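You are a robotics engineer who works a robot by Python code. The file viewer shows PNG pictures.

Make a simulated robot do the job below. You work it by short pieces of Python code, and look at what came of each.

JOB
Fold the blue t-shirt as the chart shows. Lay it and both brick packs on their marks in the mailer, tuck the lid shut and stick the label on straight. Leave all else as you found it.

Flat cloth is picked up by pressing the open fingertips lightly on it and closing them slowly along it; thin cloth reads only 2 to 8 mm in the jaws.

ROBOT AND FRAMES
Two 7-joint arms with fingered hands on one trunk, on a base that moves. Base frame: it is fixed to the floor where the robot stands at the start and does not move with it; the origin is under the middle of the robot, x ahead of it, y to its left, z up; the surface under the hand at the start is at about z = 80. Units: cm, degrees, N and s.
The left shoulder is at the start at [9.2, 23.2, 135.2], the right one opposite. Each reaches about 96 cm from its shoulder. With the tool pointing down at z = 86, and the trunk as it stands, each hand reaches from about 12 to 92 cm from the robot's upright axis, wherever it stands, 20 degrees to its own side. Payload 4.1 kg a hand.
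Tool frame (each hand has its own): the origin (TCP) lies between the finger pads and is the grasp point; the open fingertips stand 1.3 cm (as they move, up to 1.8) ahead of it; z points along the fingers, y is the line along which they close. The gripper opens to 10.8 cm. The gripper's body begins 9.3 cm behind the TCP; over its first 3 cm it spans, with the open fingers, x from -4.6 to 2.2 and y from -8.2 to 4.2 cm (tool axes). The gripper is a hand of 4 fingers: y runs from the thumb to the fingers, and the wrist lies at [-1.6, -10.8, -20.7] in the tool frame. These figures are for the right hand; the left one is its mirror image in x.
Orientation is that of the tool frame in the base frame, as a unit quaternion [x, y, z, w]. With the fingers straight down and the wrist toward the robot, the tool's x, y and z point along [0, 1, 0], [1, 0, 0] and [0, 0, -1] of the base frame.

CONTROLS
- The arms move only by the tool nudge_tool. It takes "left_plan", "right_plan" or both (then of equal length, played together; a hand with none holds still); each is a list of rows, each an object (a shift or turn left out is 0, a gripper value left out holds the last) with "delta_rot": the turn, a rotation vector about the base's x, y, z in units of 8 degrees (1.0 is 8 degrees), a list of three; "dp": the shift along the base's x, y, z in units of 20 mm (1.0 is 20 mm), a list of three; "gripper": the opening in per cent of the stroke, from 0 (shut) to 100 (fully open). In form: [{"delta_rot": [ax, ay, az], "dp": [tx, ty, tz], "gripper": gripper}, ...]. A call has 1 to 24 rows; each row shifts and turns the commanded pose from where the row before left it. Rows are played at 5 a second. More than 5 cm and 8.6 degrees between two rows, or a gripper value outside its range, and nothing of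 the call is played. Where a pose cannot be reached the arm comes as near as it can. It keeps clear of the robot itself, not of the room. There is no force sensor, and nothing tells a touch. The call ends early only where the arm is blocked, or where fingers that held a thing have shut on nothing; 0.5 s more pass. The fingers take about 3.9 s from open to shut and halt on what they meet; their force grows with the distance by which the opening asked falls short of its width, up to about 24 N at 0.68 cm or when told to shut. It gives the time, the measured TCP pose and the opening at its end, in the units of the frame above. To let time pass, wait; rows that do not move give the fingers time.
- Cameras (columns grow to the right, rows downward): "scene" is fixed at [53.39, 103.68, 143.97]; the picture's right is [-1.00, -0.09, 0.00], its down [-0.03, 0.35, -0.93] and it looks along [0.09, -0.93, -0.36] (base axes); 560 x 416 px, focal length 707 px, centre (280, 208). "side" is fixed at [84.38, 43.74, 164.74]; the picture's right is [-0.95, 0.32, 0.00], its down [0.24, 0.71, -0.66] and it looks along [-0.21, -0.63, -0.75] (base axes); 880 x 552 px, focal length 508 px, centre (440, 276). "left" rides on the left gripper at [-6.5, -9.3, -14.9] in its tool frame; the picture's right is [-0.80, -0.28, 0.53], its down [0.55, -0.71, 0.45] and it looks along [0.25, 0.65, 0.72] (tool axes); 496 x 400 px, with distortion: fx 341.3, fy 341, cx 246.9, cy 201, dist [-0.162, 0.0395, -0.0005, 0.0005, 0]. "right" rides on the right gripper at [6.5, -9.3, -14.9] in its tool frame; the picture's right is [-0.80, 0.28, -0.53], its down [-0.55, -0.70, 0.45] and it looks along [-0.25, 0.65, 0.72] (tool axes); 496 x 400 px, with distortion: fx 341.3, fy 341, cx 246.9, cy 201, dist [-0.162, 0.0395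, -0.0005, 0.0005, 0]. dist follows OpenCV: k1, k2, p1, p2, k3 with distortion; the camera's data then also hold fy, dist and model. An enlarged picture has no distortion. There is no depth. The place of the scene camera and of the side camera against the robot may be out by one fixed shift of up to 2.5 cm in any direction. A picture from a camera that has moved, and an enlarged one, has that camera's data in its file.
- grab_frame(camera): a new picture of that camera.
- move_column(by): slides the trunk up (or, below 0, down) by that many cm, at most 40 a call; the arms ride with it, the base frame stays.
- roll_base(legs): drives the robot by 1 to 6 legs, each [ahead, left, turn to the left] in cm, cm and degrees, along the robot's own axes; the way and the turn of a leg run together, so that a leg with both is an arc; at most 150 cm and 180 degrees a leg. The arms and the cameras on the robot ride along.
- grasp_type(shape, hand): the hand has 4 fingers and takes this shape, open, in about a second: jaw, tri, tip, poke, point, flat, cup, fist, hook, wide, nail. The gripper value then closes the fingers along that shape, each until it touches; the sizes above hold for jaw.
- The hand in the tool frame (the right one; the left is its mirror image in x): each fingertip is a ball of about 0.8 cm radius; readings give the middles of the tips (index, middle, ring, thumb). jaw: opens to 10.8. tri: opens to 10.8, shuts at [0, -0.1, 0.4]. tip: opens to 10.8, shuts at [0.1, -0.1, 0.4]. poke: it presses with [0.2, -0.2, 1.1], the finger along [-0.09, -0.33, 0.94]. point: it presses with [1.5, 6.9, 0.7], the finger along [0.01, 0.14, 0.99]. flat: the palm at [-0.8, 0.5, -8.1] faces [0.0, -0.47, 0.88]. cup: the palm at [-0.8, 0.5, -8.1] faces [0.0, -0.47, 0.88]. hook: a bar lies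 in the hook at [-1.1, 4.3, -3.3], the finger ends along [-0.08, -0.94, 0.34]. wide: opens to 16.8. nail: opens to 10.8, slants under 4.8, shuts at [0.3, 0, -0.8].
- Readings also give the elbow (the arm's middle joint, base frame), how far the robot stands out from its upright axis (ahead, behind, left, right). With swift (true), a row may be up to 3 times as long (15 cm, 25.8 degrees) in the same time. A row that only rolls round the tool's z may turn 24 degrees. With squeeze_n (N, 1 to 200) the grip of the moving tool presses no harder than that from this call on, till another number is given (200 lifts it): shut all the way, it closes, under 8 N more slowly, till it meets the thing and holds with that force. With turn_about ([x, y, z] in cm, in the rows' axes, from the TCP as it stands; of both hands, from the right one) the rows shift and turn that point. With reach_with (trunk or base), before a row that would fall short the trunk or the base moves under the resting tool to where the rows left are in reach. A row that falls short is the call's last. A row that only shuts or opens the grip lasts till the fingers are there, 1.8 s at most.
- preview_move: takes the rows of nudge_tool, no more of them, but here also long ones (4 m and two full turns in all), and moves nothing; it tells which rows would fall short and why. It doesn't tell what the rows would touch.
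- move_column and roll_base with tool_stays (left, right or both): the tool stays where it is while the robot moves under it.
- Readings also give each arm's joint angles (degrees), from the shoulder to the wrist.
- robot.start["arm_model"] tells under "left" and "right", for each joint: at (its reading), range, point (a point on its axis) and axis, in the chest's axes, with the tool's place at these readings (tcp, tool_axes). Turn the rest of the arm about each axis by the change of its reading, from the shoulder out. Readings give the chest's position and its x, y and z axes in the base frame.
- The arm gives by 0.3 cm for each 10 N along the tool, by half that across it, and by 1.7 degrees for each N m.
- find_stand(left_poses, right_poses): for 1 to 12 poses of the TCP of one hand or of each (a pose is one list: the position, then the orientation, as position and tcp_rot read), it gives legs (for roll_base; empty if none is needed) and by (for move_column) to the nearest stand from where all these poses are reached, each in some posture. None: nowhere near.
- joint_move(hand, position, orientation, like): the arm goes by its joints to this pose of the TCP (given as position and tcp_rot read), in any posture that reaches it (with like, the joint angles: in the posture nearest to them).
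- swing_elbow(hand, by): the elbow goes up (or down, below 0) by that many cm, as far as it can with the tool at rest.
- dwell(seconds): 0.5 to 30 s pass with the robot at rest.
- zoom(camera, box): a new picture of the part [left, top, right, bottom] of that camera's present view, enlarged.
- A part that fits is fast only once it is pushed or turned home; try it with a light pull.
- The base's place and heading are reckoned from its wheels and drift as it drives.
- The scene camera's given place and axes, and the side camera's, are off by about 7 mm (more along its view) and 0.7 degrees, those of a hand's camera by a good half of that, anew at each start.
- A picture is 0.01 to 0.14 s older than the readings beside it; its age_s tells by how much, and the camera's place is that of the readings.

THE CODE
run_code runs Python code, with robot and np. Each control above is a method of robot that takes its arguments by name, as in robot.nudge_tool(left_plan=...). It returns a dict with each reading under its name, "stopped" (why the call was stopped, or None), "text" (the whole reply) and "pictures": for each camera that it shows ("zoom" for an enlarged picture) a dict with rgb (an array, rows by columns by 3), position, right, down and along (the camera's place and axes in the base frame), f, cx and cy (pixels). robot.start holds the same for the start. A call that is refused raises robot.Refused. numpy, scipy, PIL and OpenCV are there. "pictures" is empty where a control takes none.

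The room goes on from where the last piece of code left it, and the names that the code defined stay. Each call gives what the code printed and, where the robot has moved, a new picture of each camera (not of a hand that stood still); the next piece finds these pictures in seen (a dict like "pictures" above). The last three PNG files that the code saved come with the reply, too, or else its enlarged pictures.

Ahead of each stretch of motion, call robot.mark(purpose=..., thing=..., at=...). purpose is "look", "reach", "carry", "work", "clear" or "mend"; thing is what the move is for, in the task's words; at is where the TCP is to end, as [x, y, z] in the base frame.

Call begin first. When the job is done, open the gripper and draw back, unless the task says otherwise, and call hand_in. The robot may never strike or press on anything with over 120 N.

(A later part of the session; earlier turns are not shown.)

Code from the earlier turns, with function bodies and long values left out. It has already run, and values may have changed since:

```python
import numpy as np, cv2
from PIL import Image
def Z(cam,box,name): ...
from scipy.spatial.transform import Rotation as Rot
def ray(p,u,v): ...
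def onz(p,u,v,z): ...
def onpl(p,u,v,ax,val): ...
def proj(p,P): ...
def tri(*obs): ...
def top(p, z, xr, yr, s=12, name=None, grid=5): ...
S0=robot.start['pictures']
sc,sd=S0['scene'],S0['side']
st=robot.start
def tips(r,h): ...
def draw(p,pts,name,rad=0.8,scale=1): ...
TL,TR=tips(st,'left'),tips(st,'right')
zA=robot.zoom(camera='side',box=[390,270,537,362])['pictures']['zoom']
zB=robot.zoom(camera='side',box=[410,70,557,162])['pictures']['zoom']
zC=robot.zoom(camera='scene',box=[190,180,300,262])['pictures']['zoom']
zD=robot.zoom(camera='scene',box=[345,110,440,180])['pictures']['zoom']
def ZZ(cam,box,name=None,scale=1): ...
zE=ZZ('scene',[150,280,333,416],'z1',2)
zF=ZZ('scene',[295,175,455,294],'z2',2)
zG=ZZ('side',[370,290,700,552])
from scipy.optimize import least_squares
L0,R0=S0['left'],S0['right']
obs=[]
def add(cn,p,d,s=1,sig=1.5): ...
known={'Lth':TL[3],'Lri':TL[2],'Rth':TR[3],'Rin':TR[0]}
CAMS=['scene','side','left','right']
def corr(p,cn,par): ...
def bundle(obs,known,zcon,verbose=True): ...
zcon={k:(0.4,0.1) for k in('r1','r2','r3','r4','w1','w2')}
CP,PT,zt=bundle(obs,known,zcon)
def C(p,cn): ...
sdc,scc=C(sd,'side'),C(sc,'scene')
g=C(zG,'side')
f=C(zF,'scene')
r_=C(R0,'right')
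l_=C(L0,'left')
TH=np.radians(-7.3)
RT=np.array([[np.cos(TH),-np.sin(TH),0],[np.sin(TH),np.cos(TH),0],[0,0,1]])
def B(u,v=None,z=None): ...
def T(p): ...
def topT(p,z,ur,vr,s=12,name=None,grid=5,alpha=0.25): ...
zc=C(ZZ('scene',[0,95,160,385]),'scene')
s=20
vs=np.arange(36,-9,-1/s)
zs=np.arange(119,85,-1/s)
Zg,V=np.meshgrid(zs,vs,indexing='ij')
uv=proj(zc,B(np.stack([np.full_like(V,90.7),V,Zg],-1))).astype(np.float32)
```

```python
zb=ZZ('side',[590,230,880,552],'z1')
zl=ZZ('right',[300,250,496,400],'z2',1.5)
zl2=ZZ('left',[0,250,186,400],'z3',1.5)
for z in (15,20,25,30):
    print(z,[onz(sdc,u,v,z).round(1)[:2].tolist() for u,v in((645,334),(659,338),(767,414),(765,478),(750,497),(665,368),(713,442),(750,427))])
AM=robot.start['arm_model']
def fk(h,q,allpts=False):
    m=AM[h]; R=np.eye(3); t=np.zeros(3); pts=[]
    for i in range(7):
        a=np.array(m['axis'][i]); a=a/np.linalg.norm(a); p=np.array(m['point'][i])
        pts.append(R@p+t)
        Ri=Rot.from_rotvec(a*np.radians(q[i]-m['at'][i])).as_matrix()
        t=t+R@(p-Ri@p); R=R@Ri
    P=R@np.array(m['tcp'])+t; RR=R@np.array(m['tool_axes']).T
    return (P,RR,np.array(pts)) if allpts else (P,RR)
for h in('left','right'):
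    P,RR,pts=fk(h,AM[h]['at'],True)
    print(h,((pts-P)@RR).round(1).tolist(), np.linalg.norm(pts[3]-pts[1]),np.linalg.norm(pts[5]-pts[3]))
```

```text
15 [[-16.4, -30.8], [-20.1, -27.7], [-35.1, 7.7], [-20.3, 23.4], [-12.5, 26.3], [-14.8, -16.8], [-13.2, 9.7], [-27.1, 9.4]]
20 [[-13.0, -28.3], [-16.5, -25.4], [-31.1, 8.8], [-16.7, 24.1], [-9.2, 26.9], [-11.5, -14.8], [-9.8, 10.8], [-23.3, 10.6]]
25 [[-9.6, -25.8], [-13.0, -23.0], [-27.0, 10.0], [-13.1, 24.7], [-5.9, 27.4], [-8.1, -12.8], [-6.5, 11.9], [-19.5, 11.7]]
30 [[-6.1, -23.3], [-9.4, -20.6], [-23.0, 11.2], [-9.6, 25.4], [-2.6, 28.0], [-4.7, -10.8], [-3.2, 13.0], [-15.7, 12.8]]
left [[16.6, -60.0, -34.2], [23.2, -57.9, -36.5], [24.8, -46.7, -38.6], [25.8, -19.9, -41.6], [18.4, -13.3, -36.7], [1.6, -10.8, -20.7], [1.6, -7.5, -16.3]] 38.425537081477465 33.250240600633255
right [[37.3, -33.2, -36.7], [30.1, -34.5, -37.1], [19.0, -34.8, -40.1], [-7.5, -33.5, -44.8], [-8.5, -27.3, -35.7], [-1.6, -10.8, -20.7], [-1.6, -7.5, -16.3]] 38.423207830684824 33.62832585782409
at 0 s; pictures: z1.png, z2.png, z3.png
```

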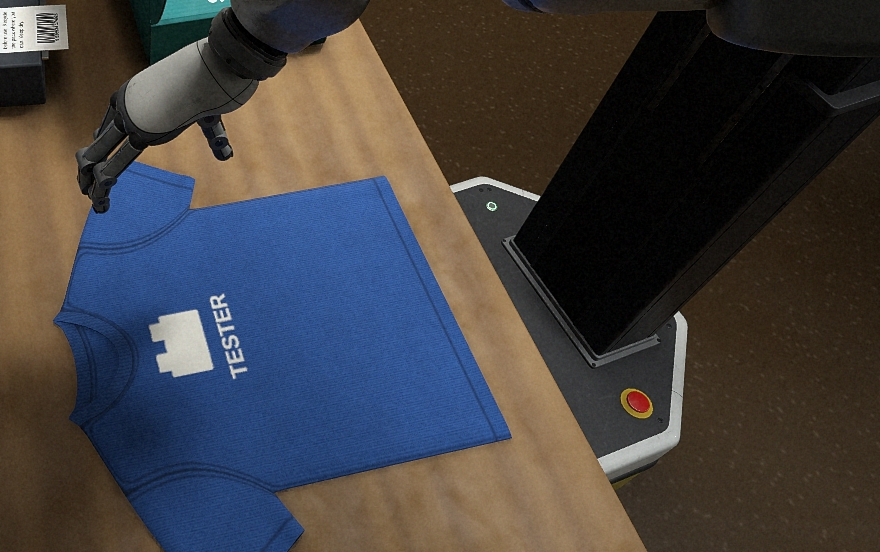

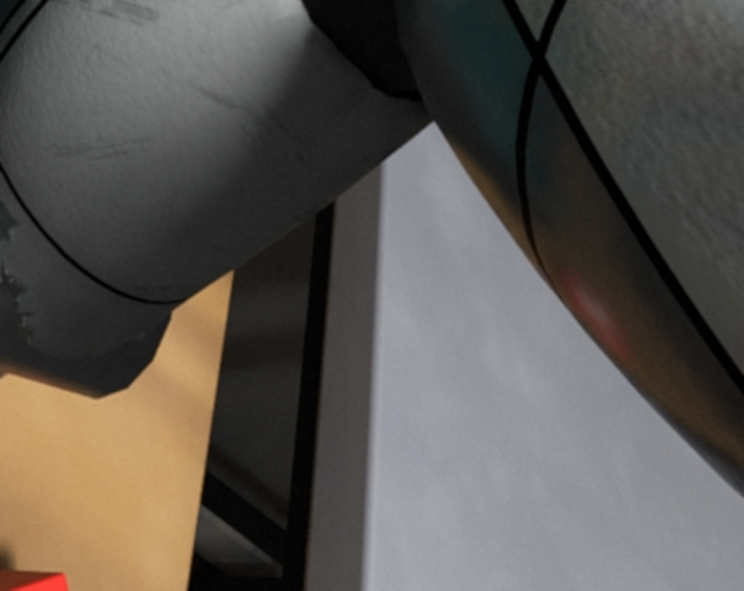

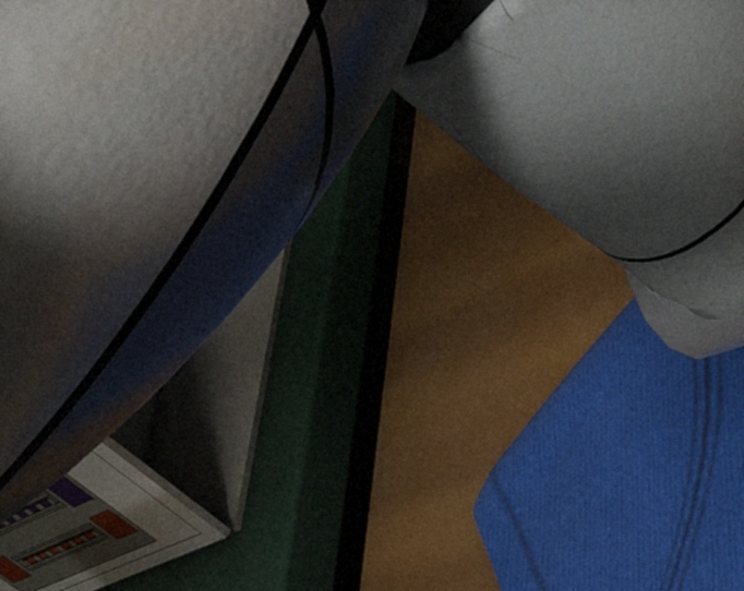

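```python
R_DOWN=np.array([[0,1,0],[1,0,0],[0,0,-1]],float).T
def ori(yaw=0,pitch=0,roll=0):
    """tool frame in base axes. yaw: direction of tool y in table frame (0=+u, 90=+v).
    pitch>0: fingertips swing toward tool +y (wrist goes back/low). roll>0: tips swing toward the left of that heading."""
    M=Rot.from_euler('z',yaw,degrees=True)*Rot.from_euler('x',roll,degrees=True)*Rot.from_euler('y',-pitch,degrees=True)
    return Rot.from_matrix(RT@M.as_matrix()@R_DOWN)
def ik(h,P,R,q0,chest,head,w=0.02):
    Rc=Rot.from_euler('z',head,degrees=True).as_matrix()
    Pl=Rc.T@(np.array(P)-chest); Rl=Rc.T@R.as_matrix()
    rg=np.array(AM[h]['range'])
    def f(q):
        p,r=fk(h,q)
        return np.r_[p-Pl,np.degrees(Rot.from_matrix(r@Rl.T).as_rotvec())*0.5,w*0.1*(q-q0)]
    s=least_squares(f,np.clip(q0,rg[:,0]+2.1,rg[:,1]-2.1),bounds=(rg[:,0]+2,rg[:,1]-2))
    e=f(s.x); pts=fk(h,s.x,True)[2]@Rc.T+chest
    return s.x,np.linalg.norm(e[:3]),np.linalg.norm(e[3:6])*2,pts
for bu,bv,dz in((0,0,-12),(6,8,-8),(9,8,-8),(9,8,-14)):
    ch=B(bu,bv,132.8+dz); print('base',bu,bv,dz)
    for h,u,yaw in(('left',74,-90),('right',40,90)):
        q=np.array(AM[h]['at'])
        for v,z in((26,81),(10,97),(9,81),(0,81)):
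            q,ep,er,pts=ik(h,B(u,v,z),ori(yaw),q,ch,-7.3)
            print('  ',h,v,z,q.round(0),round(ep,2),round(er,1),'elbow',T(pts[3]).round(0))
print(robot.find_stand(left_poses=[list(B(74,26,81))+list(ori(-90).as_quat()),list(B(74,9,81))+list(ori(-90).as_quat()),list(B(74,9,97))+list(ori(-90).as_quat())],right_poses=[list(B(40,26,81))+list(ori(90).as_quat()),list(B(40,9,81))+list(ori(90).as_quat())]))
```

```text
base 0 0 -12
   left 26 81 [  81.   25. -143.   19. -162.  -73. -107.] 0.01 0.0 elbow [ 46.  29. 116.]
   left 10 97 [ 108.   23. -145.   46. -158.  -61.  -95.] 0.0 0.0 elbow [ 46.  23. 133.]
   left 9 81 [  89.   14. -142.   30. -161.  -59.  -98.] 0.0 0.0 elbow [ 47.  21. 119.]
   left 0 81 [  88.    4. -143.   19. -162.  -60.  -90.] 0.0 0.0 elbow [ 45.  15. 116.]
   right 26 81 [  58.    5.  -68.   81. -118.   56.  169.] 0.0 0.0 elbow [ 40. -18. 101.]
   right 10 97 [  51.   18.  -40.  111. -113.   87.  170.] 0.0 0.0 elbow [ 39. -29. 100.]
   right 9 81 [  36.   21.  -50.  104. -122.   72.  156.] 0.0 0.0 elbow [ 32. -33.  93.]
   right 0 81 [  31.   33.  -46.  110. -115.   71.  149.] 0.0 0.0 elbow [ 29. -41.  94.]
base 6 8 -8
   left 26 81 [  90.   28. -140.   53. -162.  -48. -111.] 0.0 0.0 elbow [ 53.  37. 126.]
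   left 10 97 [ 112.   20. -141.   64. -157.  -44.  -95.] 0.0 0.0 elbow [ 51.  28. 139.]
   left 9 81 [  93.   12. -139.   48. -160.  -41.  -99.] 0.0 0.0 elbow [ 53.  26. 125.]
   left 0 81 [  93.    2. -139.   38. -162.  -42.  -90.] 0.0 0.0 elbow [ 51.  20. 123.]
   right 26 81 [  39.   11.  -62.   99. -131.   66.  167.] 0.0 0.0 elbow [ 39. -18.  96.]
   right 10 97 [  38.   28.  -39.  127. -114.   87.  170.] 0.0 0.0 elbow [ 39. -29. 100.]
   right 9 81 [  24.   32.  -49.  115. -123.   69.  152.] 0.0 0.0 elbow [ 31. -33.  95.]
   right 0 81 [  18.   45.  -44.  118. -114.   65.  142.] 0.0 0.0 elbow [ 26. -40.  99.]
base 9 8 -8
   left 26 81 [  92.   31. -139.   63. -162.  -42. -113.] 0.0 0.0 elbow [ 55.  39. 128.]
   left 10 97 [ 114.   23. -140.   73. -156.  -39.  -97.] 0.0 0.0 elbow [ 53.  29. 141.]
   left 9 81 [  96.   15. -137.   59. -159.  -35. -102.] 0.0 0.0 elbow [ 56.  28. 128.]
   left 0 81 [  96.    4. -137.   50. -160.  -35.  -93.] 0.0 0.0 elbow [ 55.  21. 126.]
   right 26 81 [  34.   10.  -61.  103. -136.   70.  167.] 0.0 0.0 elbow [ 39. -17.  94.]
   right 10 97 [  33.   22.  -35.  132. -118.   96.  170.] 0.0 0.0 elbow [ 40. -26.  96.]
   right 9 81 [  17.   29.  -45.  120. -128.   75.  150.] 0.0 0.0 elbow [ 30. -32.  93.]
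   right 0 81 [  11.   42.  -39.  123. -118.   70.  141.] 0.0 0.0 elbow [ 25. -39.  96.]
base 9 8 -14
   left 26 81 [ 100.   34. -141.   69. -162.  -42. -110.] 0.0 0.0 elbow [ 55.  39. 128.]
   left 10 97 [ 121.   25. -140.   75. -157.  -42.  -93.] 0.0 0.0 elbow [ 52.  29. 140.]
   left 9 81 [ 103.   18. -137.   66. -159.  -35.  -99.] 0.0 0.0 elbow [ 55.  28. 127.]
   left 0 81 [ 104.    8. -137.   58. -158.  -35.  -91.] 0.0 0.0 elbow [ 55.  21. 126.]
   right 26 81 [  36.    8.  -55.  109. -135.   79.  170.] 0.0 0.0 elbow [ 40. -16.  89.]
   right 10 97 [  34.   10.  -23.  133. -117.  113.  170.] 0.38 0.8 elbow [ 40. -19.  89.]
   right 9 81 [  14.   20.  -34.  126. -129.   91.  149.] 0.0 0.0 elbow [ 28. -27.  84.]
   right 0 81 [   8.   32.  -24.  129. -118.   89.  141.] 0.0 0.0 elbow [ 24. -34.  86.]
{'stopped': None, 'text': 'legs: [[22.5, 0.0, 0.0]]\nby: 0.0', 'legs': [[22.5, 0.0, 0.0]], 'by': 0.0, 'pictures': {}}
at 0 s; pictures: scene, side
```

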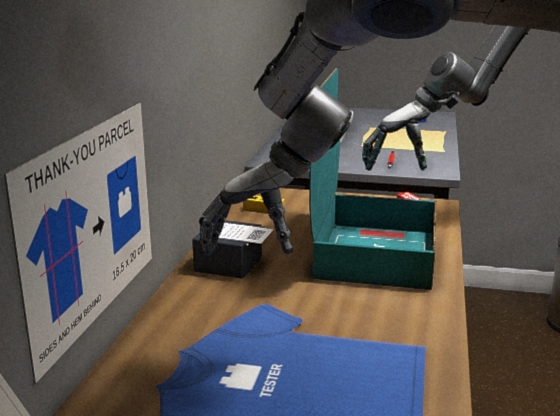

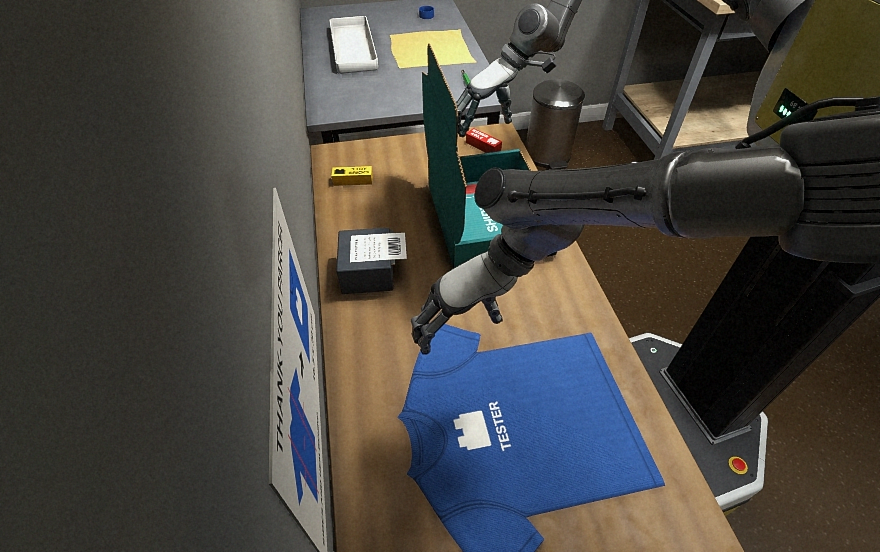

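```python
import time
def scan(h,P,R,q0,chest,head,step=8,n=14):
    Rc=Rot.from_euler('z',head,degrees=True).as_matrix()
    rg=np.array(AM[h]['range'])
    q,ep,er,pts=ik(h,P,R,q0,chest,head); out=[]
    if ep>0.2: return [('fail',ep)]
    def J(q):
        p,r,pts=fk(h,q,True); Jm=np.zeros((6,7))
        for i in range(7):
            dq=q.copy(); dq[i]+=0.01; p2,r2=fk(h,dq)
            Jm[:3,i]=(p2-p)/0.01; Jm[3:,i]=np.degrees(Rot.from_matrix(r2@r.T).as_rotvec())/0.01
        return Jm
    for sgn in(-1,1):
        qq=q.copy(); prev=None; lst=[]
        for k in range(n):
            nv=np.linalg.svd(J(qq))[2][-1]
            if prev is None: nv=nv*np.sign(nv[2])*sgn
            elif nv@prev<0: nv=-nv
            prev=nv; q2=qq+nv*step*2
            if np.any(q2<rg[:,0]+1) or np.any(q2>rg[:,1]-1): break
            qq,ep,er,pp=ik(h,P,R,q2,chest,head); lst.append((qq.round(0).tolist(),T(pp[3]).round(0).tolist()))
        out=lst[::-1]+[(q.round(0).tolist(),T(pts[3]).round(0).tolist())] if sgn<0 else out+lst
    return out
t=time.time()
for bu,bv,dz in((6,12,-5),(4,17,-8)):
  ch=B(bu,bv,132.8+dz)
  for h,u,v,z,yaw in(('right',40,26,81,90),('right',40,10,97,90),('left',74,26,81,-90),('left',74,9,81,-90)):
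    print(bu,bv,dz,h,u,v,z)
    for o in scan(h,B(u,v,z),ori(yaw),np.array(AM[h]['at']),ch,-7.3,step=10,n=8): print('   ',o)
print(time.time()-t)
```

```text
6 12 -5 right 40 26 81
    ([43.0, 19.0, -70.0, 100.0, -128.0, 56.0, 170.0], [41.0, -18.0, 102.0])
    ([33.0, 16.0, -61.0, 101.0, -131.0, 64.0, 161.0], [36.0, -17.0, 98.0])
    ([24.0, 11.0, -51.0, 101.0, -136.0, 72.0, 151.0], [31.0, -15.0, 94.0])
    ([15.0, 5.0, -42.0, 102.0, -142.0, 80.0, 141.0], [25.0, -12.0, 91.0])
    ([7.0, -3.0, -34.0, 103.0, -149.0, 86.0, 131.0], [20.0, -8.0, 90.0])
    ([-0.0, -12.0, -26.0, 104.0, -157.0, 92.0, 119.0], [15.0, -3.0, 91.0])
6 12 -5 right 40 10 97
    ([44.0, 44.0, -52.0, 128.0, -109.0, 68.0, 170.0], [40.0, -33.0, 110.0])
    ([35.0, 37.0, -42.0, 128.0, -111.0, 79.0, 165.0], [37.0, -31.0, 104.0])
    ([27.0, 29.0, -32.0, 128.0, -115.0, 91.0, 159.0], [33.0, -27.0, 99.0])
    ([21.0, 20.0, -24.0, 128.0, -120.0, 102.0, 152.0], [30.0, -22.0, 95.0])
    ([16.0, 10.0, -16.0, 129.0, -126.0, 112.0, 144.0], [27.0, -16.0, 92.0])
6 12 -5 left 74 26 81
    ([87.0, 23.0, -139.0, 48.0, -162.0, -46.0, -109.0], [53.0, 38.0, 126.0])
6 12 -5 left 74 9 81
    ([89.0, 6.0, -139.0, 39.0, -162.0, -42.0, -95.0], [52.0, 27.0, 124.0])
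4 17 -8 right 40 26 81
    ([46.0, 28.0, -70.0, 106.0, -121.0, 54.0, 169.0], [41.0, -18.0, 103.0])
    ([37.0, 24.0, -59.0, 106.0, -124.0, 64.0, 161.0], [36.0, -17.0, 98.0])
    ([27.0, 19.0, -49.0, 106.0, -129.0, 73.0, 153.0], [31.0, -15.0, 93.0])
    ([19.0, 12.0, -40.0, 107.0, -134.0, 82.0, 144.0], [26.0, -12.0, 90.0])
    ([12.0, 4.0, -31.0, 108.0, -141.0, 90.0, 134.0], [21.0, -7.0, 88.0])
    ([5.0, -5.0, -24.0, 109.0, -149.0, 97.0, 124.0], [17.0, -2.0, 87.0])
    ([-1.0, -14.0, -17.0, 110.0, -158.0, 102.0, 113.0], [13.0, 4.0, 88.0])
4 17 -8 right 40 10 97
    ([109.0, 54.0, -137.0, 131.0, -55.0, -1.0, 133.0], [44.0, -24.0, 142.0])
    ([109.0, 54.0, -134.0, 129.0, -67.0, 2.0, 148.0], [44.0, -24.0, 142.0])
    ([106.0, 56.0, -128.0, 128.0, -79.0, 6.0, 160.0], [43.0, -25.0, 141.0])
    ([100.0, 59.0, -119.0, 128.0, -86.0, 14.0, 166.0], [43.0, -27.0, 138.0])
    ([90.0, 62.0, -106.0, 129.0, -90.0, 24.0, 167.0], [42.0, -30.0, 133.0])
    ([79.0, 63.0, -92.0, 129.0, -92.0, 33.0, 167.0], [41.0, -32.0, 129.0])
    ([68.0, 63.0, -79.0, 129.0, -94.0, 43.0, 166.0], [40.0, -33.0, 124.0])
    ([57.0, 60.0, -65.0, 129.0, -96.0, 52.0, 165.0], [38.0, -34.0, 119.0])
    ([47.0, 56.0, -52.0, 128.0, -98.0, 62.0, 163.0], [37.0, -33.0, 113.0])
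    ([38.0, 49.0, -41.0, 128.0, -100.0, 73.0, 161.0], [35.0, -31.0, 107.0])
    ([31.0, 40.0, -30.0, 128.0, -104.0, 85.0, 158.0], [33.0, -28.0, 101.0])
    ([26.0, 31.0, -21.0, 128.0, -108.0, 97.0, 154.0], [30.0, -24.0, 96.0])
    ([22.0, 20.0, -13.0, 128.0, -113.0, 109.0, 149.0], [28.0, -18.0, 93.0])
4 17 -8 left 74 26 81
    ([90.0, 18.0, -139.0, 45.0, -162.0, -48.0, -103.0], [51.0, 40.0, 124.0])
4 17 -8 left 74 9 81
    ([88.0, -2.0, -142.0, 25.0, -162.0, -50.0, -87.0], [48.0, 28.0, 119.0])
0.5347180366516113
at 0 s; pictures: none, as the robot has not moved
```

```python
def ikc(h,P,R,q0,chest,head):
    # IK with soft pull to mid range
    Rc=Rot.from_euler('z',head,degrees=True).as_matrix()
    Pl=Rc.T@(np.array(P)-chest); Rl=Rc.T@R.as_matrix()
    rg=np.array(AM[h]['range']); mid=rg.mean(1); half=(rg[:,1]-rg[:,0])/2
    def f(q):
        p,r=fk(h,q)
        return np.r_[p-Pl,np.degrees(Rot.from_matrix(r@Rl.T).as_rotvec())*0.5,0.05*((q-mid)/half)**3]
    s=least_squares(f,np.clip(q0,rg[:,0]+2.1,rg[:,1]-2.1),bounds=(rg[:,0]+2,rg[:,1]-2))
    e=f(s.x); pts=fk(h,s.x,True)[2]@Rc.T+chest
    return s.x,np.linalg.norm(e[:3]),np.linalg.norm(e[3:6])*2,pts
def sols(h,P,R,chest,head,n=14):
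    rg=np.array(AM[h]['range']); rs=np.random.RandomState(0); out=[]
    for i in range(n):
        q,ep,er,pts=ikc(h,P,R,rs.uniform(rg[:,0],rg[:,1])*0.7,chest,head)
        if ep<0.2 and er<1 and not any(np.abs(q-o[0]).max()<15 for o in out): out.append((q,T(pts[3])))
    return out
ch=B(7,10,132.8-6)
for h,u,v,z,yaw in(('right',40,26,81,90),('right',40,10,97,90),('right',40,0,81,90),('left',74,26,81,-90),('left',74,9,97,-90),('left',74,9,81,-90),('left',58,25,81,0),('right',58,10,81,0),('right',58,10,102,0),('left',58,25,102,0)):
    print(h,u,v,z,yaw)
    for q,e in sols(h,B(u,v,z),ori(yaw),ch,-7.3): print('    ',q.round(0),e.round(0))
def mkrows(P0,R0_,poses,grip=None):
    rows=[];p=np.array(P0,float);r=R0_
    for i,(P,R) in enumerate(poses):
        row={'dp':((np.array(P)-p)/2).tolist(),'delta_rot':(np.degrees((R*r.inv()).as_rotvec())/8).tolist()}
        if grip is not None and grip[i] is not None: row['gripper']=float(grip[i])
        rows.append(row);p=np.array(P,float);r=R
    return rows
def pose(r,h): return np.array(r[h+'_position'],float),Rot.from_quat(r[h+'_tcp_rot'])
pl,rl=pose(st,'left');pr,rr=pose(st,'right')
res=robot.preview_move(left_plan=mkrows(pl,rl,[(B(67,16,92),ori(-90)),(B(67,16,87),ori(-90)),(B(67,0,103),ori(-90))]),right_plan=mkrows(pr,rr,[(B(33,16,100),ori(90)),(B(33,16,87),ori(90)),(B(33,0,103),ori(90))]))
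print(res['text'])
```

```text
right 40 26 81 90
     [  23.    7.  -50.  101. -139.   75.  152.] [ 31. -15.  92.]
     [ 42.  17. -85. 116.  33. -60.  16.] [ 41. -19. 100.]
     [  85.   12. -108.  101. -135.   26. -136.] [ 53.  -8. 123.]
right 40 10 97 90
     [  32.   29.  -37.  129. -115.   88.  166.] [ 37. -29. 100.]
     [ 102.   42. -111.  131. -125.   21. -140.] [ 51. -24. 140.]
right 40 0 81 90
     [  10.   43.  -38.  117. -115.   67.  134.] [ 23. -38.  99.]
     [ 42.  59. -93. 136.  35. -37.   6.] [ 35. -43. 113.]
     [  78.   49. -118.  121. -143.   15. -152.] [ 49. -33. 126.]
left 74 26 81 -90
     [ 56.  37. -73.  48. -58.  58.  90.] [ 47.  50. 112.]
     [ 81. -12. 129.  70. 119.  89.  33.] [ 50.  20. 117.]
     [ 50.  36. -52.  72.  93. -65. -61.] [ 45.  50. 109.]
     [  78.  -11.  110.   48.  -50.  -90. -122.] [ 50.  21. 116.]
     [  90.   25. -143.   52. -157.  -46. -113.] [ 54.  37. 127.]
left 74 9 97 -90
     [ 77.  33. -83.  60. -56.  54. 116.] [ 52.  43. 123.]
     [ 68.  31. -60.  83.  93. -63. -34.] [ 51.  44. 118.]
     [ 112.   16. -142.   63. -153.  -42.  -96.] [ 52.  27. 140.]
     [ 107.  -21.  136.   58.  -68.  -85. -111.] [ 46.  10. 130.]
left 74 9 81 -90
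     [ 62.  21. -76.  41. -62.  52. 101.] [ 50.  38. 111.]
     [ 57.  21. -59.  67.  86. -58. -48.] [ 48.  40. 109.]
     [  92.    8. -142.   46. -155.  -41. -100.] [ 53.  26. 126.]
left 58 25 81 0
     [ 19.  36. -56. 120.   1. -82.  68.] [28. 54. 97.]
     [  65.   49.  -93.  115. -154.   69.  -81.] [ 46.  55. 119.]
right 58 10 81 0
     [ 22.  14. -59. 108.  -8. -90.  66.] [ 30. -19.  93.]
     [  84.   23. -109.  103. -143.   69.  -60.] [ 54. -15. 124.]
     [   4.  -10.  -17.  112.  162.   83. -167.] [19. -6. 90.]
right 58 10 102 0
     [ 90.  39. -97. 134.  44. -87. 121.] [ 52. -24. 132.]
     [ 105.   36. -100.  116. -120.   71.  -68.] [ 52. -19. 141.]
     [  23.  -21.  -29.  118.  -30. -113.   19.] [29.  3. 95.]
left 58 25 102 0
     [  43.   47.  -53.  142.   30. -105.   80.] [ 40.  57. 110.]
     [ 113.   56. -137.  142.   27.  -59.  133.] [ 45.  52. 146.]
     [  91.   61.  -91.  127. -127.   72.  -85.] [ 45.  57. 137.]
every row is in reach
left fingertips at the last pose, as now bent (base frame): [[64.7, -14.3, 102.7], [66.5, -14.6, 102.7], [68.3, -14.9, 103.1], [67.8, -2.4, 102.9]]
right fingertips at the last pose, as now bent (base frame): [[32.4, 2.0, 102.9], [34.3, 1.9, 102.9], [36.1, 1.7, 103.3], [32.4, -10.3, 103.0]]
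at 0 s; pictures: scene, side
```

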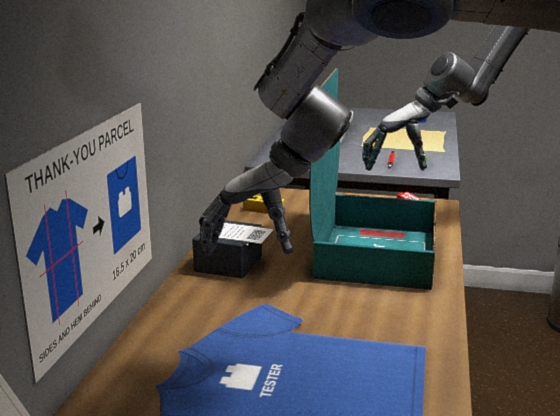

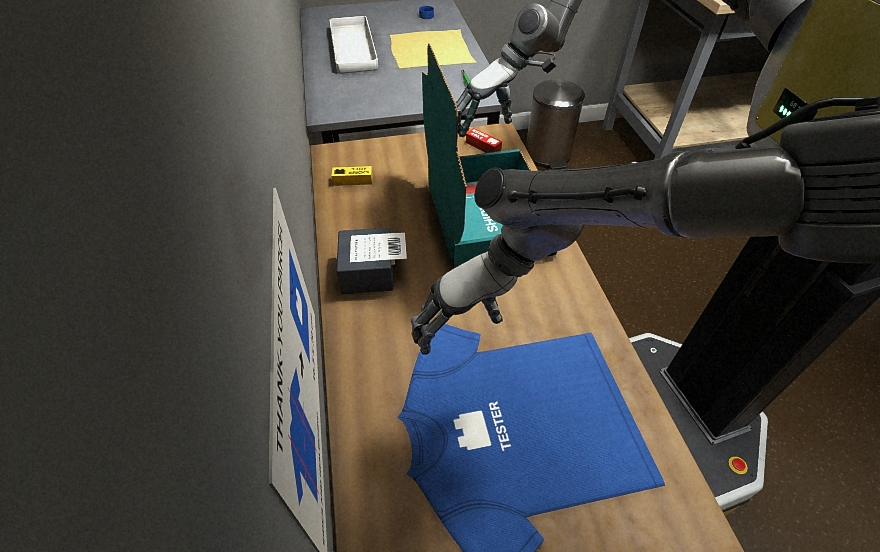

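```python
import json
from scipy.spatial.transform import Slerp
from scipy.interpolate import PchipInterpolator
LAST=robot.start
def show(r):
    global LAST
    if 'left_position' in r: LAST=r
    out=['t=%.1f stopped=%s'%(r.get('clock',-1),r.get('stopped'))]
    for h in('left','right'):
        p,R=pose(r,h); M=RT.T@R.as_matrix()
        out.append(f"{h}: T{T(p).round(2).tolist()} yaw {np.degrees(np.arctan2(M[1,1],M[0,1])):.1f} z{M[:,2].round(3).tolist()} gap {r[h+'_finger_gap']} q{np.round(r[h+'_joint angles']).astype(int).tolist()} elbow{T(r[h+'_elbow']).round(0).tolist()}\n      tips {r[h+'_fingertips']}")
    out.append(f"base {r['robot x, y, heading']} chest {r['chest position']} out {r['stands out']}")
    print('\n'.join(out))
tgt=B(7.5,10,0)
robot.mark(purpose='reach',thing='blue t-shirt',at=B(74.9,9.5,98.6).round(1).tolist())
# arc leg: way and turn run together
half=np.radians(-7.1/2); d=tgt[:2]-np.array([0.08,0.19])
loc=np.array([[np.cos(half),np.sin(half)],[-np.sin(half),np.cos(half)]])@d
r=robot.roll_base(legs=[[float(loc[0]),float(loc[1]),-7.1]])
show(r); print(r['text'][:300])
```

```text
t=1.9 stopped=None
left: T[74.84, 9.99, 98.58] yaw 0.5 z[-0.004, 0.001, -1.0] gap 10.77 q[98, 28, -110, 82, -118, 50, -86] elbow[54.0, 36.0, 140.0]
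      tips [[-0.92, 6.06, 0.33], [0.98, 6.09, 0.37], [2.77, 6.2, 0.07], [0.75, -6.12, 0.2]]
right: T[48.46, -44.07, 95.89] yaw 0.5 z[-0.007, 0.001, -1.0] gap 10.8 q[-35, 105, -20, 115, -15, -12, 113] elbow[15.0, -52.0, 141.0]
      tips [[0.93, 6.11, 0.39], [-1.01, 6.11, 0.38], [-2.81, 6.18, 0.01], [-0.7, -6.12, 0.16]]
base [8.6, 9.06, -6.8] chest [9.02, 8.43, 132.83] out [76.0, 29.0, 33.0, 68.0]
clock: 1.9
left_position: [75.5, 0.4, 98.58]
left_tcp_rot: [0.748, 0.664, -0.001, -0.002]
left_finger_gap: 10.77
left_shape: jaw
left_fingertips: [[-0.92, 6.06, 0.33], [0.98, 6.09, 0.37], [2.77, 6.2, 0.07], [0.75, -6.12, 0.2]]
left_joint angles: [97.9, 27.5, -109.5, 82.2, -117.7, 50.5, -86.3]
left_e
at 2 s; pictures: scene, right, left, side
```

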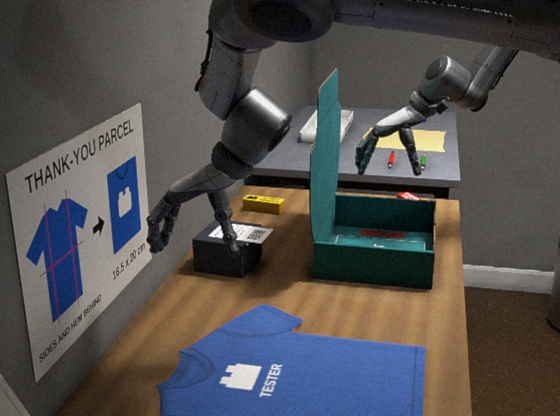

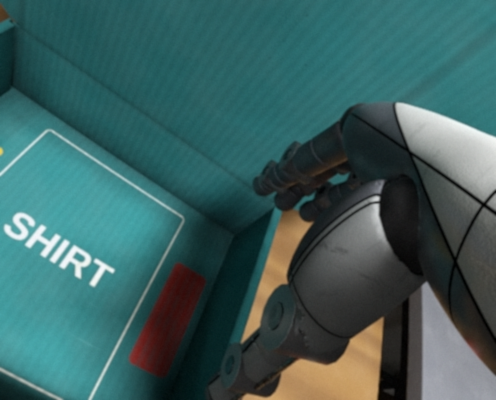

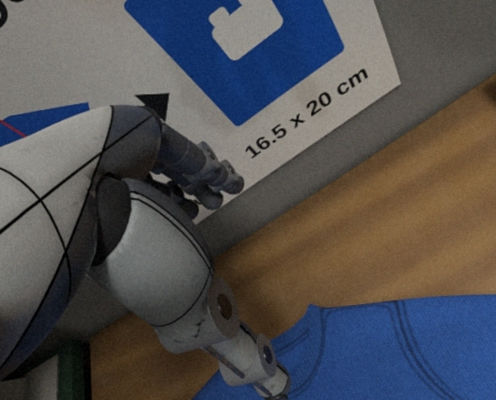

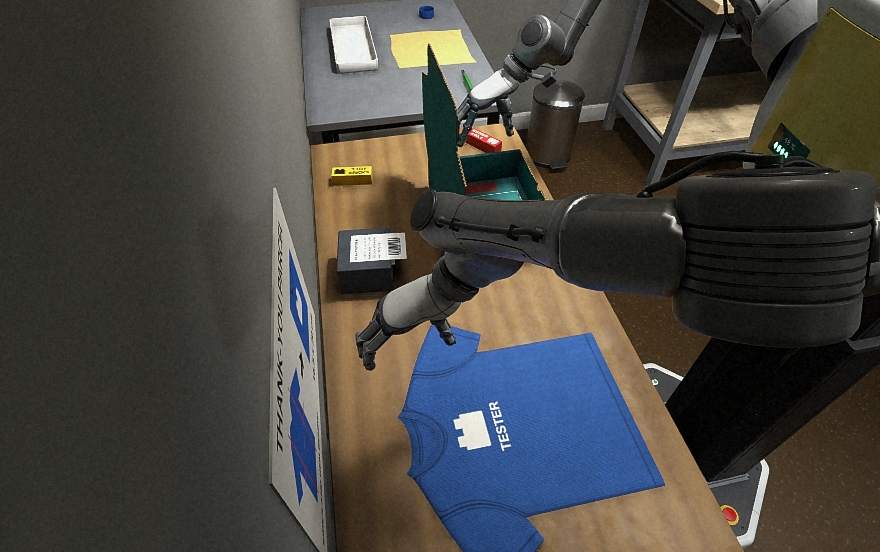

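```python
def ypr(R):
    M=RT.T@R.as_matrix()@R_DOWN.T
    y,ro,p=Rot.from_matrix(M).as_euler('ZXY',degrees=True)
    return [y,-p,ro]
CMD={}; GRIP={'left':100.,'right':100.}
def cur(h):
    p,R=pose(LAST,h); return list(T(p))+ypr(R)
def traj(h,wps,start=None,lin=False):
    """wps: list of (nrows,[u,v,z,yaw,pitch,roll],grip or None) in table frame"""
    s=np.array(start if start is not None else cur(h),float)
    ts=[0];X=[s];G=[GRIP[h]]
    for n,x,g in wps:
        x=np.array(list(x)+[0]*(6-len(x)),float)
        ts.append(ts[-1]+n);X.append(x);G.append(G[-1] if g is None else g)
    X=np.array(X)
    X[0,3]+=360*np.round((X[1,3]-X[0,3])/360)
    t=np.arange(1,ts[-1]+1)
    if lin or len(ts)==2: Y=np.stack([np.interp(t,ts,X[:,i]) for i in range(6)],1)
    else: Y=PchipInterpolator(ts,X,axis=0)(t)
    g=np.interp(t,ts,G)
    poses=[(B(y[:3]),ori(*y[3:])) for y in Y]
    rows=mkrows(B(X[0,:3]),ori(*X[0,3:]),poses,g if any(w[2] is not None for w in wps) else None)
    return rows,poses,X[-1],G[-1]
def simq(h,poses):
    q=np.array(LAST[h+'_joint angles'],float); ch=np.array(LAST['chest position']); hd=LAST['robot x, y, heading'][2]; o=[]
    for P,R in poses:
        q,ep,er,pts=ik(h,P,R,q,ch,hd); o.append((q.round(0).astype(int).tolist(),T(pts[3]).round(0).tolist(),round(ep,1)))
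    return o
def go(left=None,right=None,dry=False,lin=False,usecmd=False,sim=False,**kw):
    plans={};ends={}
    for h,w in(('left',left),('right',right)):
        if w is None: continue
        rows,poses,x,g=traj(h,w,start=CMD.get(h) if usecmd else None,lin=lin)
        plans[h+'_plan']=rows; ends[h]=(x,g)
        mx=max(np.linalg.norm(r['dp'])*2 for r in rows); mr=max(np.linalg.norm(r['delta_rot'])*8 for r in rows)
        if dry or mx>5 or mr>8.6: print(h,len(rows),'rows, max step',round(mx,2),'cm',round(mr,1),'deg')
        if sim:
            for o in simq(h,poses)[1::2]: print('    ',o)
    pv=robot.preview_move(**plans)
    ok=pv['text'].startswith('every row is in reach')
    if dry or not ok:
        print('PREVIEW:',pv['text']); return None
    r=robot.nudge_tool(**plans,**kw)
    for h,(x,g) in ends.items(): CMD[h]=x; GRIP[h]=g
    show(r); return r
go(left=[(20,[74,26,86,-90],42)],right=[(8,[42,-16,97,36],70),(12,[40.5,26,86,90],42)],dry=True,sim=True)
```

```text
left 20 rows, max step 1.02 cm 4.5 deg
     ([96, 30, -111, 82, -119, 43, -94], [54.0, 38.0, 140.0], np.float64(0.0))
     ([95, 33, -113, 83, -119, 34, -103], [54.0, 40.0, 139.0], np.float64(0.0))
     ([94, 34, -117, 81, -115, 24, -114], [54.0, 41.0, 139.0], np.float64(0.0))
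     ([95, 35, -124, 78, -101, 12, -135], [54.0, 42.0, 139.0], np.float64(0.0))
     ([81, 42, -106, 77, -90, 18, -170], [52.0, 48.0, 132.0], np.float64(0.3))
     ([86, 41, -118, 80, -90, 9, -170], [52.0, 47.0, 135.0], np.float64(1.6))
     ([98, 25, -145, 70, -136, -22, -107], [54.0, 36.0, 139.0], np.float64(0.0))
     ([96, 25, -145, 65, -143, -30, -109], [55.0, 36.0, 137.0], np.float64(0.0))
     ([93, 25, -145, 59, -149, -38, -112], [55.0, 37.0, 135.0], np.float64(0.0))
     ([89, 24, -145, 53, -154, -46, -115], [55.0, 37.0, 133.0], np.float64(0.0))
right 20 rows, max step 3.81 cm 4.5 deg
     ([-30, 105, -27, 124, -15, -16, 105], [15.0, -52.0, 141.0], np.float64(0.0))
     ([-19, 102, -37, 135, -8, -23, 88], [15.0, -52.0, 139.0], np.float64(0.0))
     ([30, 101, -91, 142, -16, -29, 89], [20.0, -52.0, 138.0], np.float64(0.0))
     ([79, 86, -145, 142, -32, -36, 106], [31.0, -49.0, 140.0], np.float64(0.3))
     ([81, 72, -145, 142, -31, -41, 108], [40.0, -44.0, 138.0], np.float64(1.0))
     ([85, 55, -145, 142, -26, -48, 109], [48.0, -36.0, 137.0], np.float64(0.4))
     ([87, 41, -140, 138, -19, -49, 108], [53.0, -27.0, 135.0], np.float64(0.0))
     ([88, 29, -136, 131, -14, -44, 107], [55.0, -20.0, 133.0], np.float64(0.0))
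     ([88, 19, -132, 120, -11, -36, 105], [55.0, -13.0, 132.0], np.float64(0.0))
     ([88, 9, -130, 107, -8, -25, 102], [54.0, -7.0, 129.0], np.float64(0.0))
PREVIEW: left hand would fall short: row 11, 12, 13, 14, 15, 16, 17, 18, 19, 20 (row 11: joint 7 at its end (1 is at the shoulder); short by 1.0 cm and 5.0 degrees; another posture of the arm reaches the last pose; with reach_with the robot looks for a place from which the rows are in reach)
right hand would fall short: row 9, 10 (row 9: joint 3, 4 at its end (1 is at the shoulder); short by 1.3 cm and 1.0 degrees; another posture of the arm reaches the last pose; with reach_with the robot looks for a place from which the rows are in reach)
left fingertips at the last pose, as now bent (base frame): [[74.9, 10.6, 85.7], [76.8, 10.3, 85.7], [78.6, 10.0, 86.1], [78.0, 22.5, 85.9]]
right fingertips at the last pose, as now bent (base frame): [[43.1, 26.9, 85.9], [45.0, 26.7, 85.9], [46.8, 26.5, 86.3], [43.1, 14.6, 86.0]]
at 2 s; pictures: scene, side
```

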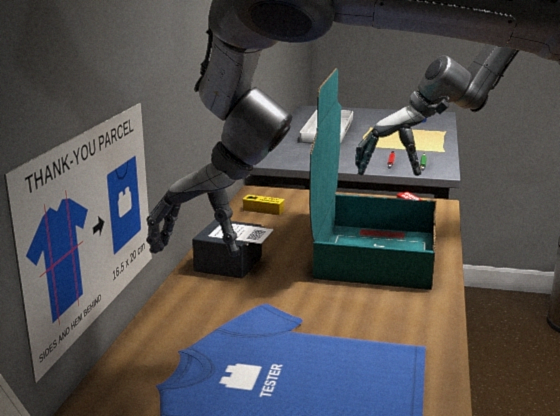

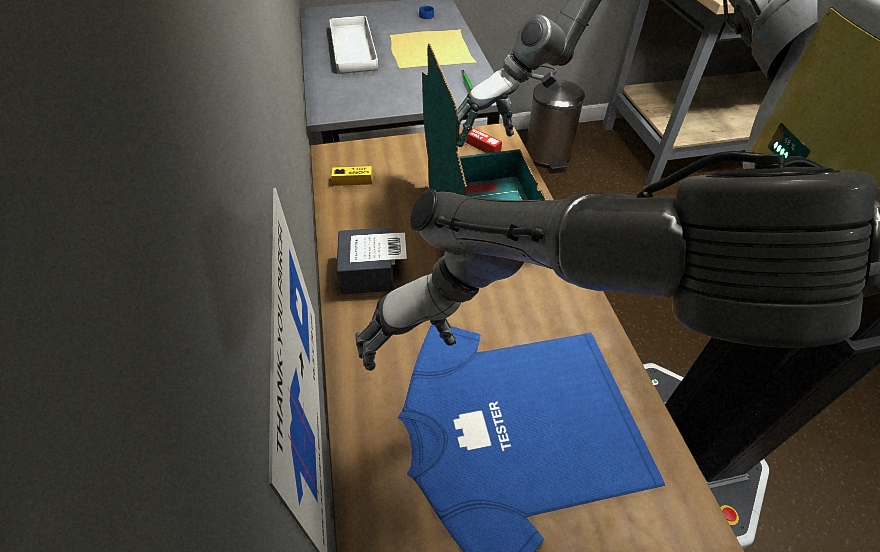

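```python
def pv(h,w,start=None):
    rows,poses,x,g=traj(h,w,start=start)
    t=robot.preview_move(**{h+'_plan':rows})['text']
    return t.split('\n')[0][:230]
tail=[(2,[74,26,81.3,-90],None),(3,[74,9,97,-90],None),(3,[74,26,82,-90],None),(2,[74,9,81.3,-90],None)]
for name,w in dict(a=[(10,[74.5,26,92,-90],None)],b=[(6,[74.5,20,99,-65],None),(6,[74,26,88,-90],None)],c=[(6,[74.5,16,90,-60],None),(6,[74,26,86,-90],None)],d=[(6,[77,20,94,-45],None),(6,[74,26,86,-90],None)],e=[(6,[71,16,94,-45],None),(6,[74,26,86,-90],None)]).items():
    print(name,pv('left',w)); print('   +',pv('left',w+tail))
tail=[(2,[40.5,26,81.3,90],None),(3,[40.5,9,97,90],None),(3,[40.5,26,82,90],None),(2,[40.5,9,81.3,90],None)]
for name,w in dict(a=[(5,[48,-14,95,36],None),(7,[40.5,26,86,90],None)],b=[(5,[47,-14,94,50],None),(7,[40.5,26,86,90],None)]).items():
    print(name,pv('right',w)); print('   +',pv('right',w+tail))
q0=np.array(LAST['left_joint angles']);ch=np.array(LAST['chest position']);hd=LAST['robot x, y, heading'][2]
Rc=Rot.from_euler('z',hd,degrees=True).as_matrix()
for seed in([75,35,-105,50,-20,45,80],[60,37,-73,55,-58,58,90],[80,30,-125,55,5,45,70]):
    q1,ep,er,pts=ik('left',B(74,26,88),ori(-90),np.array(seed,float),ch,hd); print(q1.round(0),ep,T(pts[3]).round(0))
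    print([T(Rc@fk('left',q0+(q1-q0)*s)[0]+ch).round(0).tolist() for s in np.linspace(0,1,9)])
```

```text
a every row is in reach
   + every row is in reach
b every row is in reach
   + every row is in reach
c every row is in reach
   + every row is in reach
d every row is in reach
   + every row is in reach
e every row is in reach
   + every row is in reach
a every row is in reach
   + every row is in reach
b every row is in reach
   + every row is in reach
[  70.   42. -108.   57.  -23.   45.   79.] 0.0001478431400260901 [ 50.  50. 126.]
[[75.0, 10.0, 99.0], [74.0, 10.0, 97.0], [74.0, 11.0, 96.0], [74.0, 13.0, 94.0], [75.0, 15.0, 93.0], [75.0, 18.0, 91.0], [75.0, 21.0, 90.0], [74.0, 24.0, 89.0], [74.0, 26.0, 88.0]]
[ 57.  39. -74.  51. -58.  57.  92.] 1.6344632515920477e-05 [ 47.  51. 119.]
[[75.0, 10.0, 99.0], [75.0, 9.0, 98.0], [76.0, 9.0, 97.0], [77.0, 10.0, 96.0], [78.0, 13.0, 95.0], [79.0, 17.0, 93.0], [78.0, 20.0, 91.0], [76.0, 23.0, 89.0], [74.0, 26.0, 88.0]]
[  78.   40. -127.   62.    1.   40.   66.] 0.00020537369105475865 [ 51.  48. 129.]
[[75.0, 10.0, 99.0], [72.0, 11.0, 97.0], [72.0, 12.0, 95.0], [72.0, 13.0, 94.0], [72.0, 15.0, 92.0], [73.0, 18.0, 91.0], [73.0, 21.0, 90.0], [73.0, 24.0, 89.0], [74.0, 26.0, 88.0]]
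at 2 s; pictures: scene, side
```

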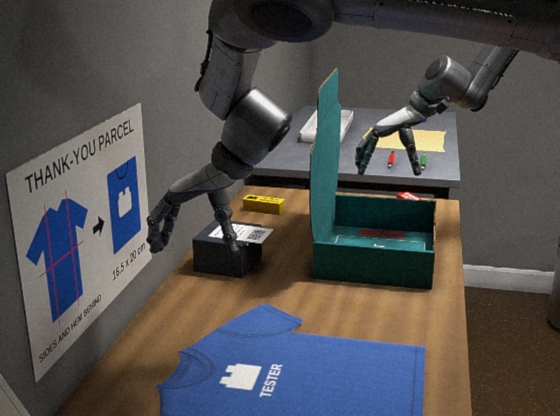

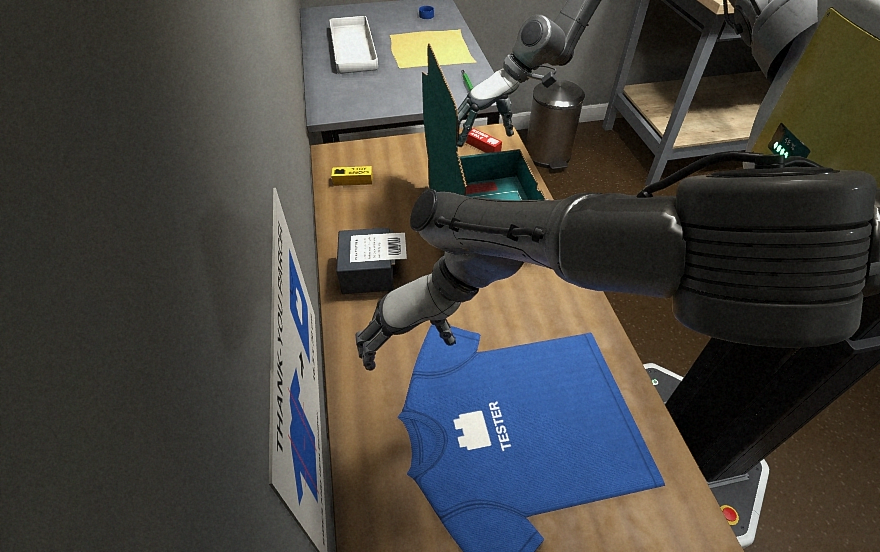

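```python
robot.mark(purpose='reach',thing='blue t-shirt, left fold line',at=B(73.5,26,86).round(1).tolist())
r=robot.joint_move(hand='left',position=B(73.5,26,90).tolist(),orientation=ori(-90).as_quat().tolist(),like=[72,42,-110,60,-20,45,79])
show(r)
r=go(left=[(20,[73.5,26,86,-90],42)],right=[(8,[47.5,-14,95,42],100),(12,[40.5,26,86,90],42)])
```

```text
t=5.2 stopped=None
left: T[73.65, 25.86, 89.89] yaw -90.2 z[0.0, -0.002, -1.0] gap 10.77 q[72, 44, -108, 62, -24, 43, 81] elbow[50.0, 51.0, 128.0]
      tips [[-0.92, 6.06, 0.33], [1.02, 6.17, 0.38], [2.77, 6.2, 0.07], [0.75, -6.12, 0.2]]
right: T[48.41, -44.13, 95.9] yaw 0.5 z[-0.006, 0.002, -1.0] gap 10.8 q[-34, 105, -21, 115, -15, -12, 112] elbow[15.0, -52.0, 141.0]
      tips [[0.93, 6.11, 0.39], [-1.01, 6.11, 0.38], [-2.81, 6.18, 0.01], [-0.7, -6.12, 0.16]]
base [8.58, 9.04, -6.8] chest [8.97, 8.49, 132.91] out [72.0, 29.0, 49.0, 68.0]
t=10.5 stopped=None
left: T[73.23, 26.23, 86.14] yaw -90.0 z[-0.002, -0.0, -1.0] gap 4.56 q[69, 42, -108, 59, -23, 43, 78] elbow[49.0, 50.0, 125.0]
      tips [[-0.77, 3.02, 0.38], [1.0, 3.13, 0.39], [2.72, 3.06, -0.07], [0.27, -3.11, 0.27]]
right: T[40.29, 26.15, 86.25] yaw 89.8 z[-0.002, -0.0, -1.0] gap 4.51 q[51, 18, -95, 116, 29, -52, 29] elbow[46.0, -18.0, 110.0]
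      tips [[0.89, 2.98, 0.45], [-1.01, 2.99, 0.37], [-2.63, 3.06, -0.06], [-0.34, -3.05, 0.32]]
base [8.58, 9.04, -6.8] chest [9.12, 8.78, 132.79] out [72.0, 29.0, 49.0, 36.0]
at 10 s; pictures: scene, right, left, side
```

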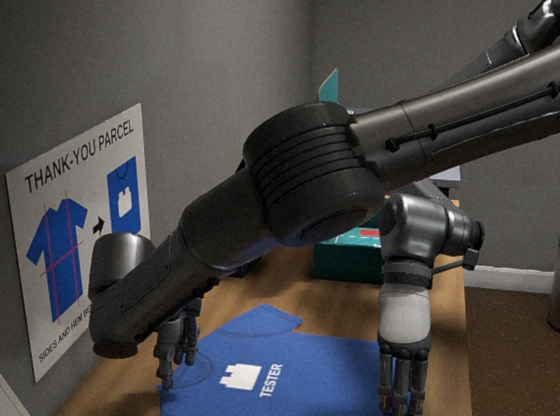

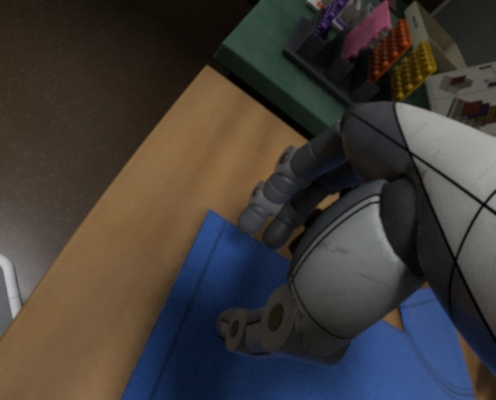

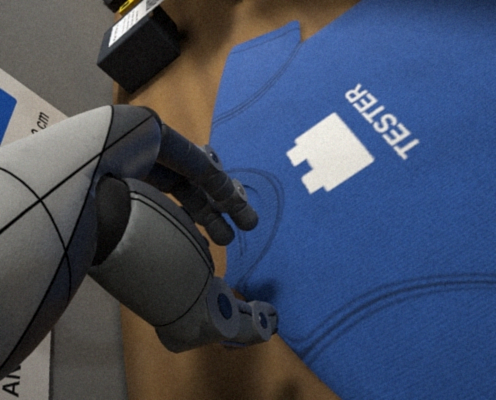

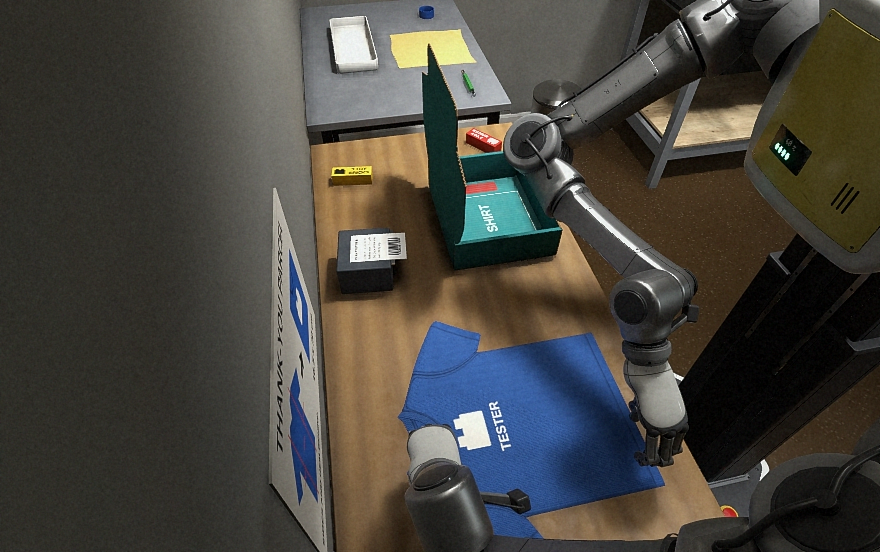

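```python
P1=dict(seen)
zL=ZZ('left',[210,0,496,230],'z1',2)
zR=ZZ('right',[100,50,420,400],'z2',2)
zS=ZZ('side',[410,120,620,290],'z3')
l1=C(P1['left'],'left'); r1=C(P1['right'],'right')
zl=C(zL,'left'); zr=C(zR,'right')
for k in('lbr','lbl','lrt','sl','ap','stip','cR','cL'): print(k,(proj(zl,PT[k])*2).round(0))
print('hL',(proj(zr,[42.1,27.67,80.3])*2).round(0),'apL',(proj(zr,[64.97,24.93,80.3])*2).round(0))
```

```text
lbr [393. 415.]
lbl [518. 560.]
lrt [269. 504.]
sl [287. 121.]
ap [292. 194.]
stip [ 81. 214.]
cR [-22. 669.]
cL [ 54. 939.]
hL [384. 351.] apL [801. 620.]
at 10 s; pictures: z1.png, z2.png, z3.png
```

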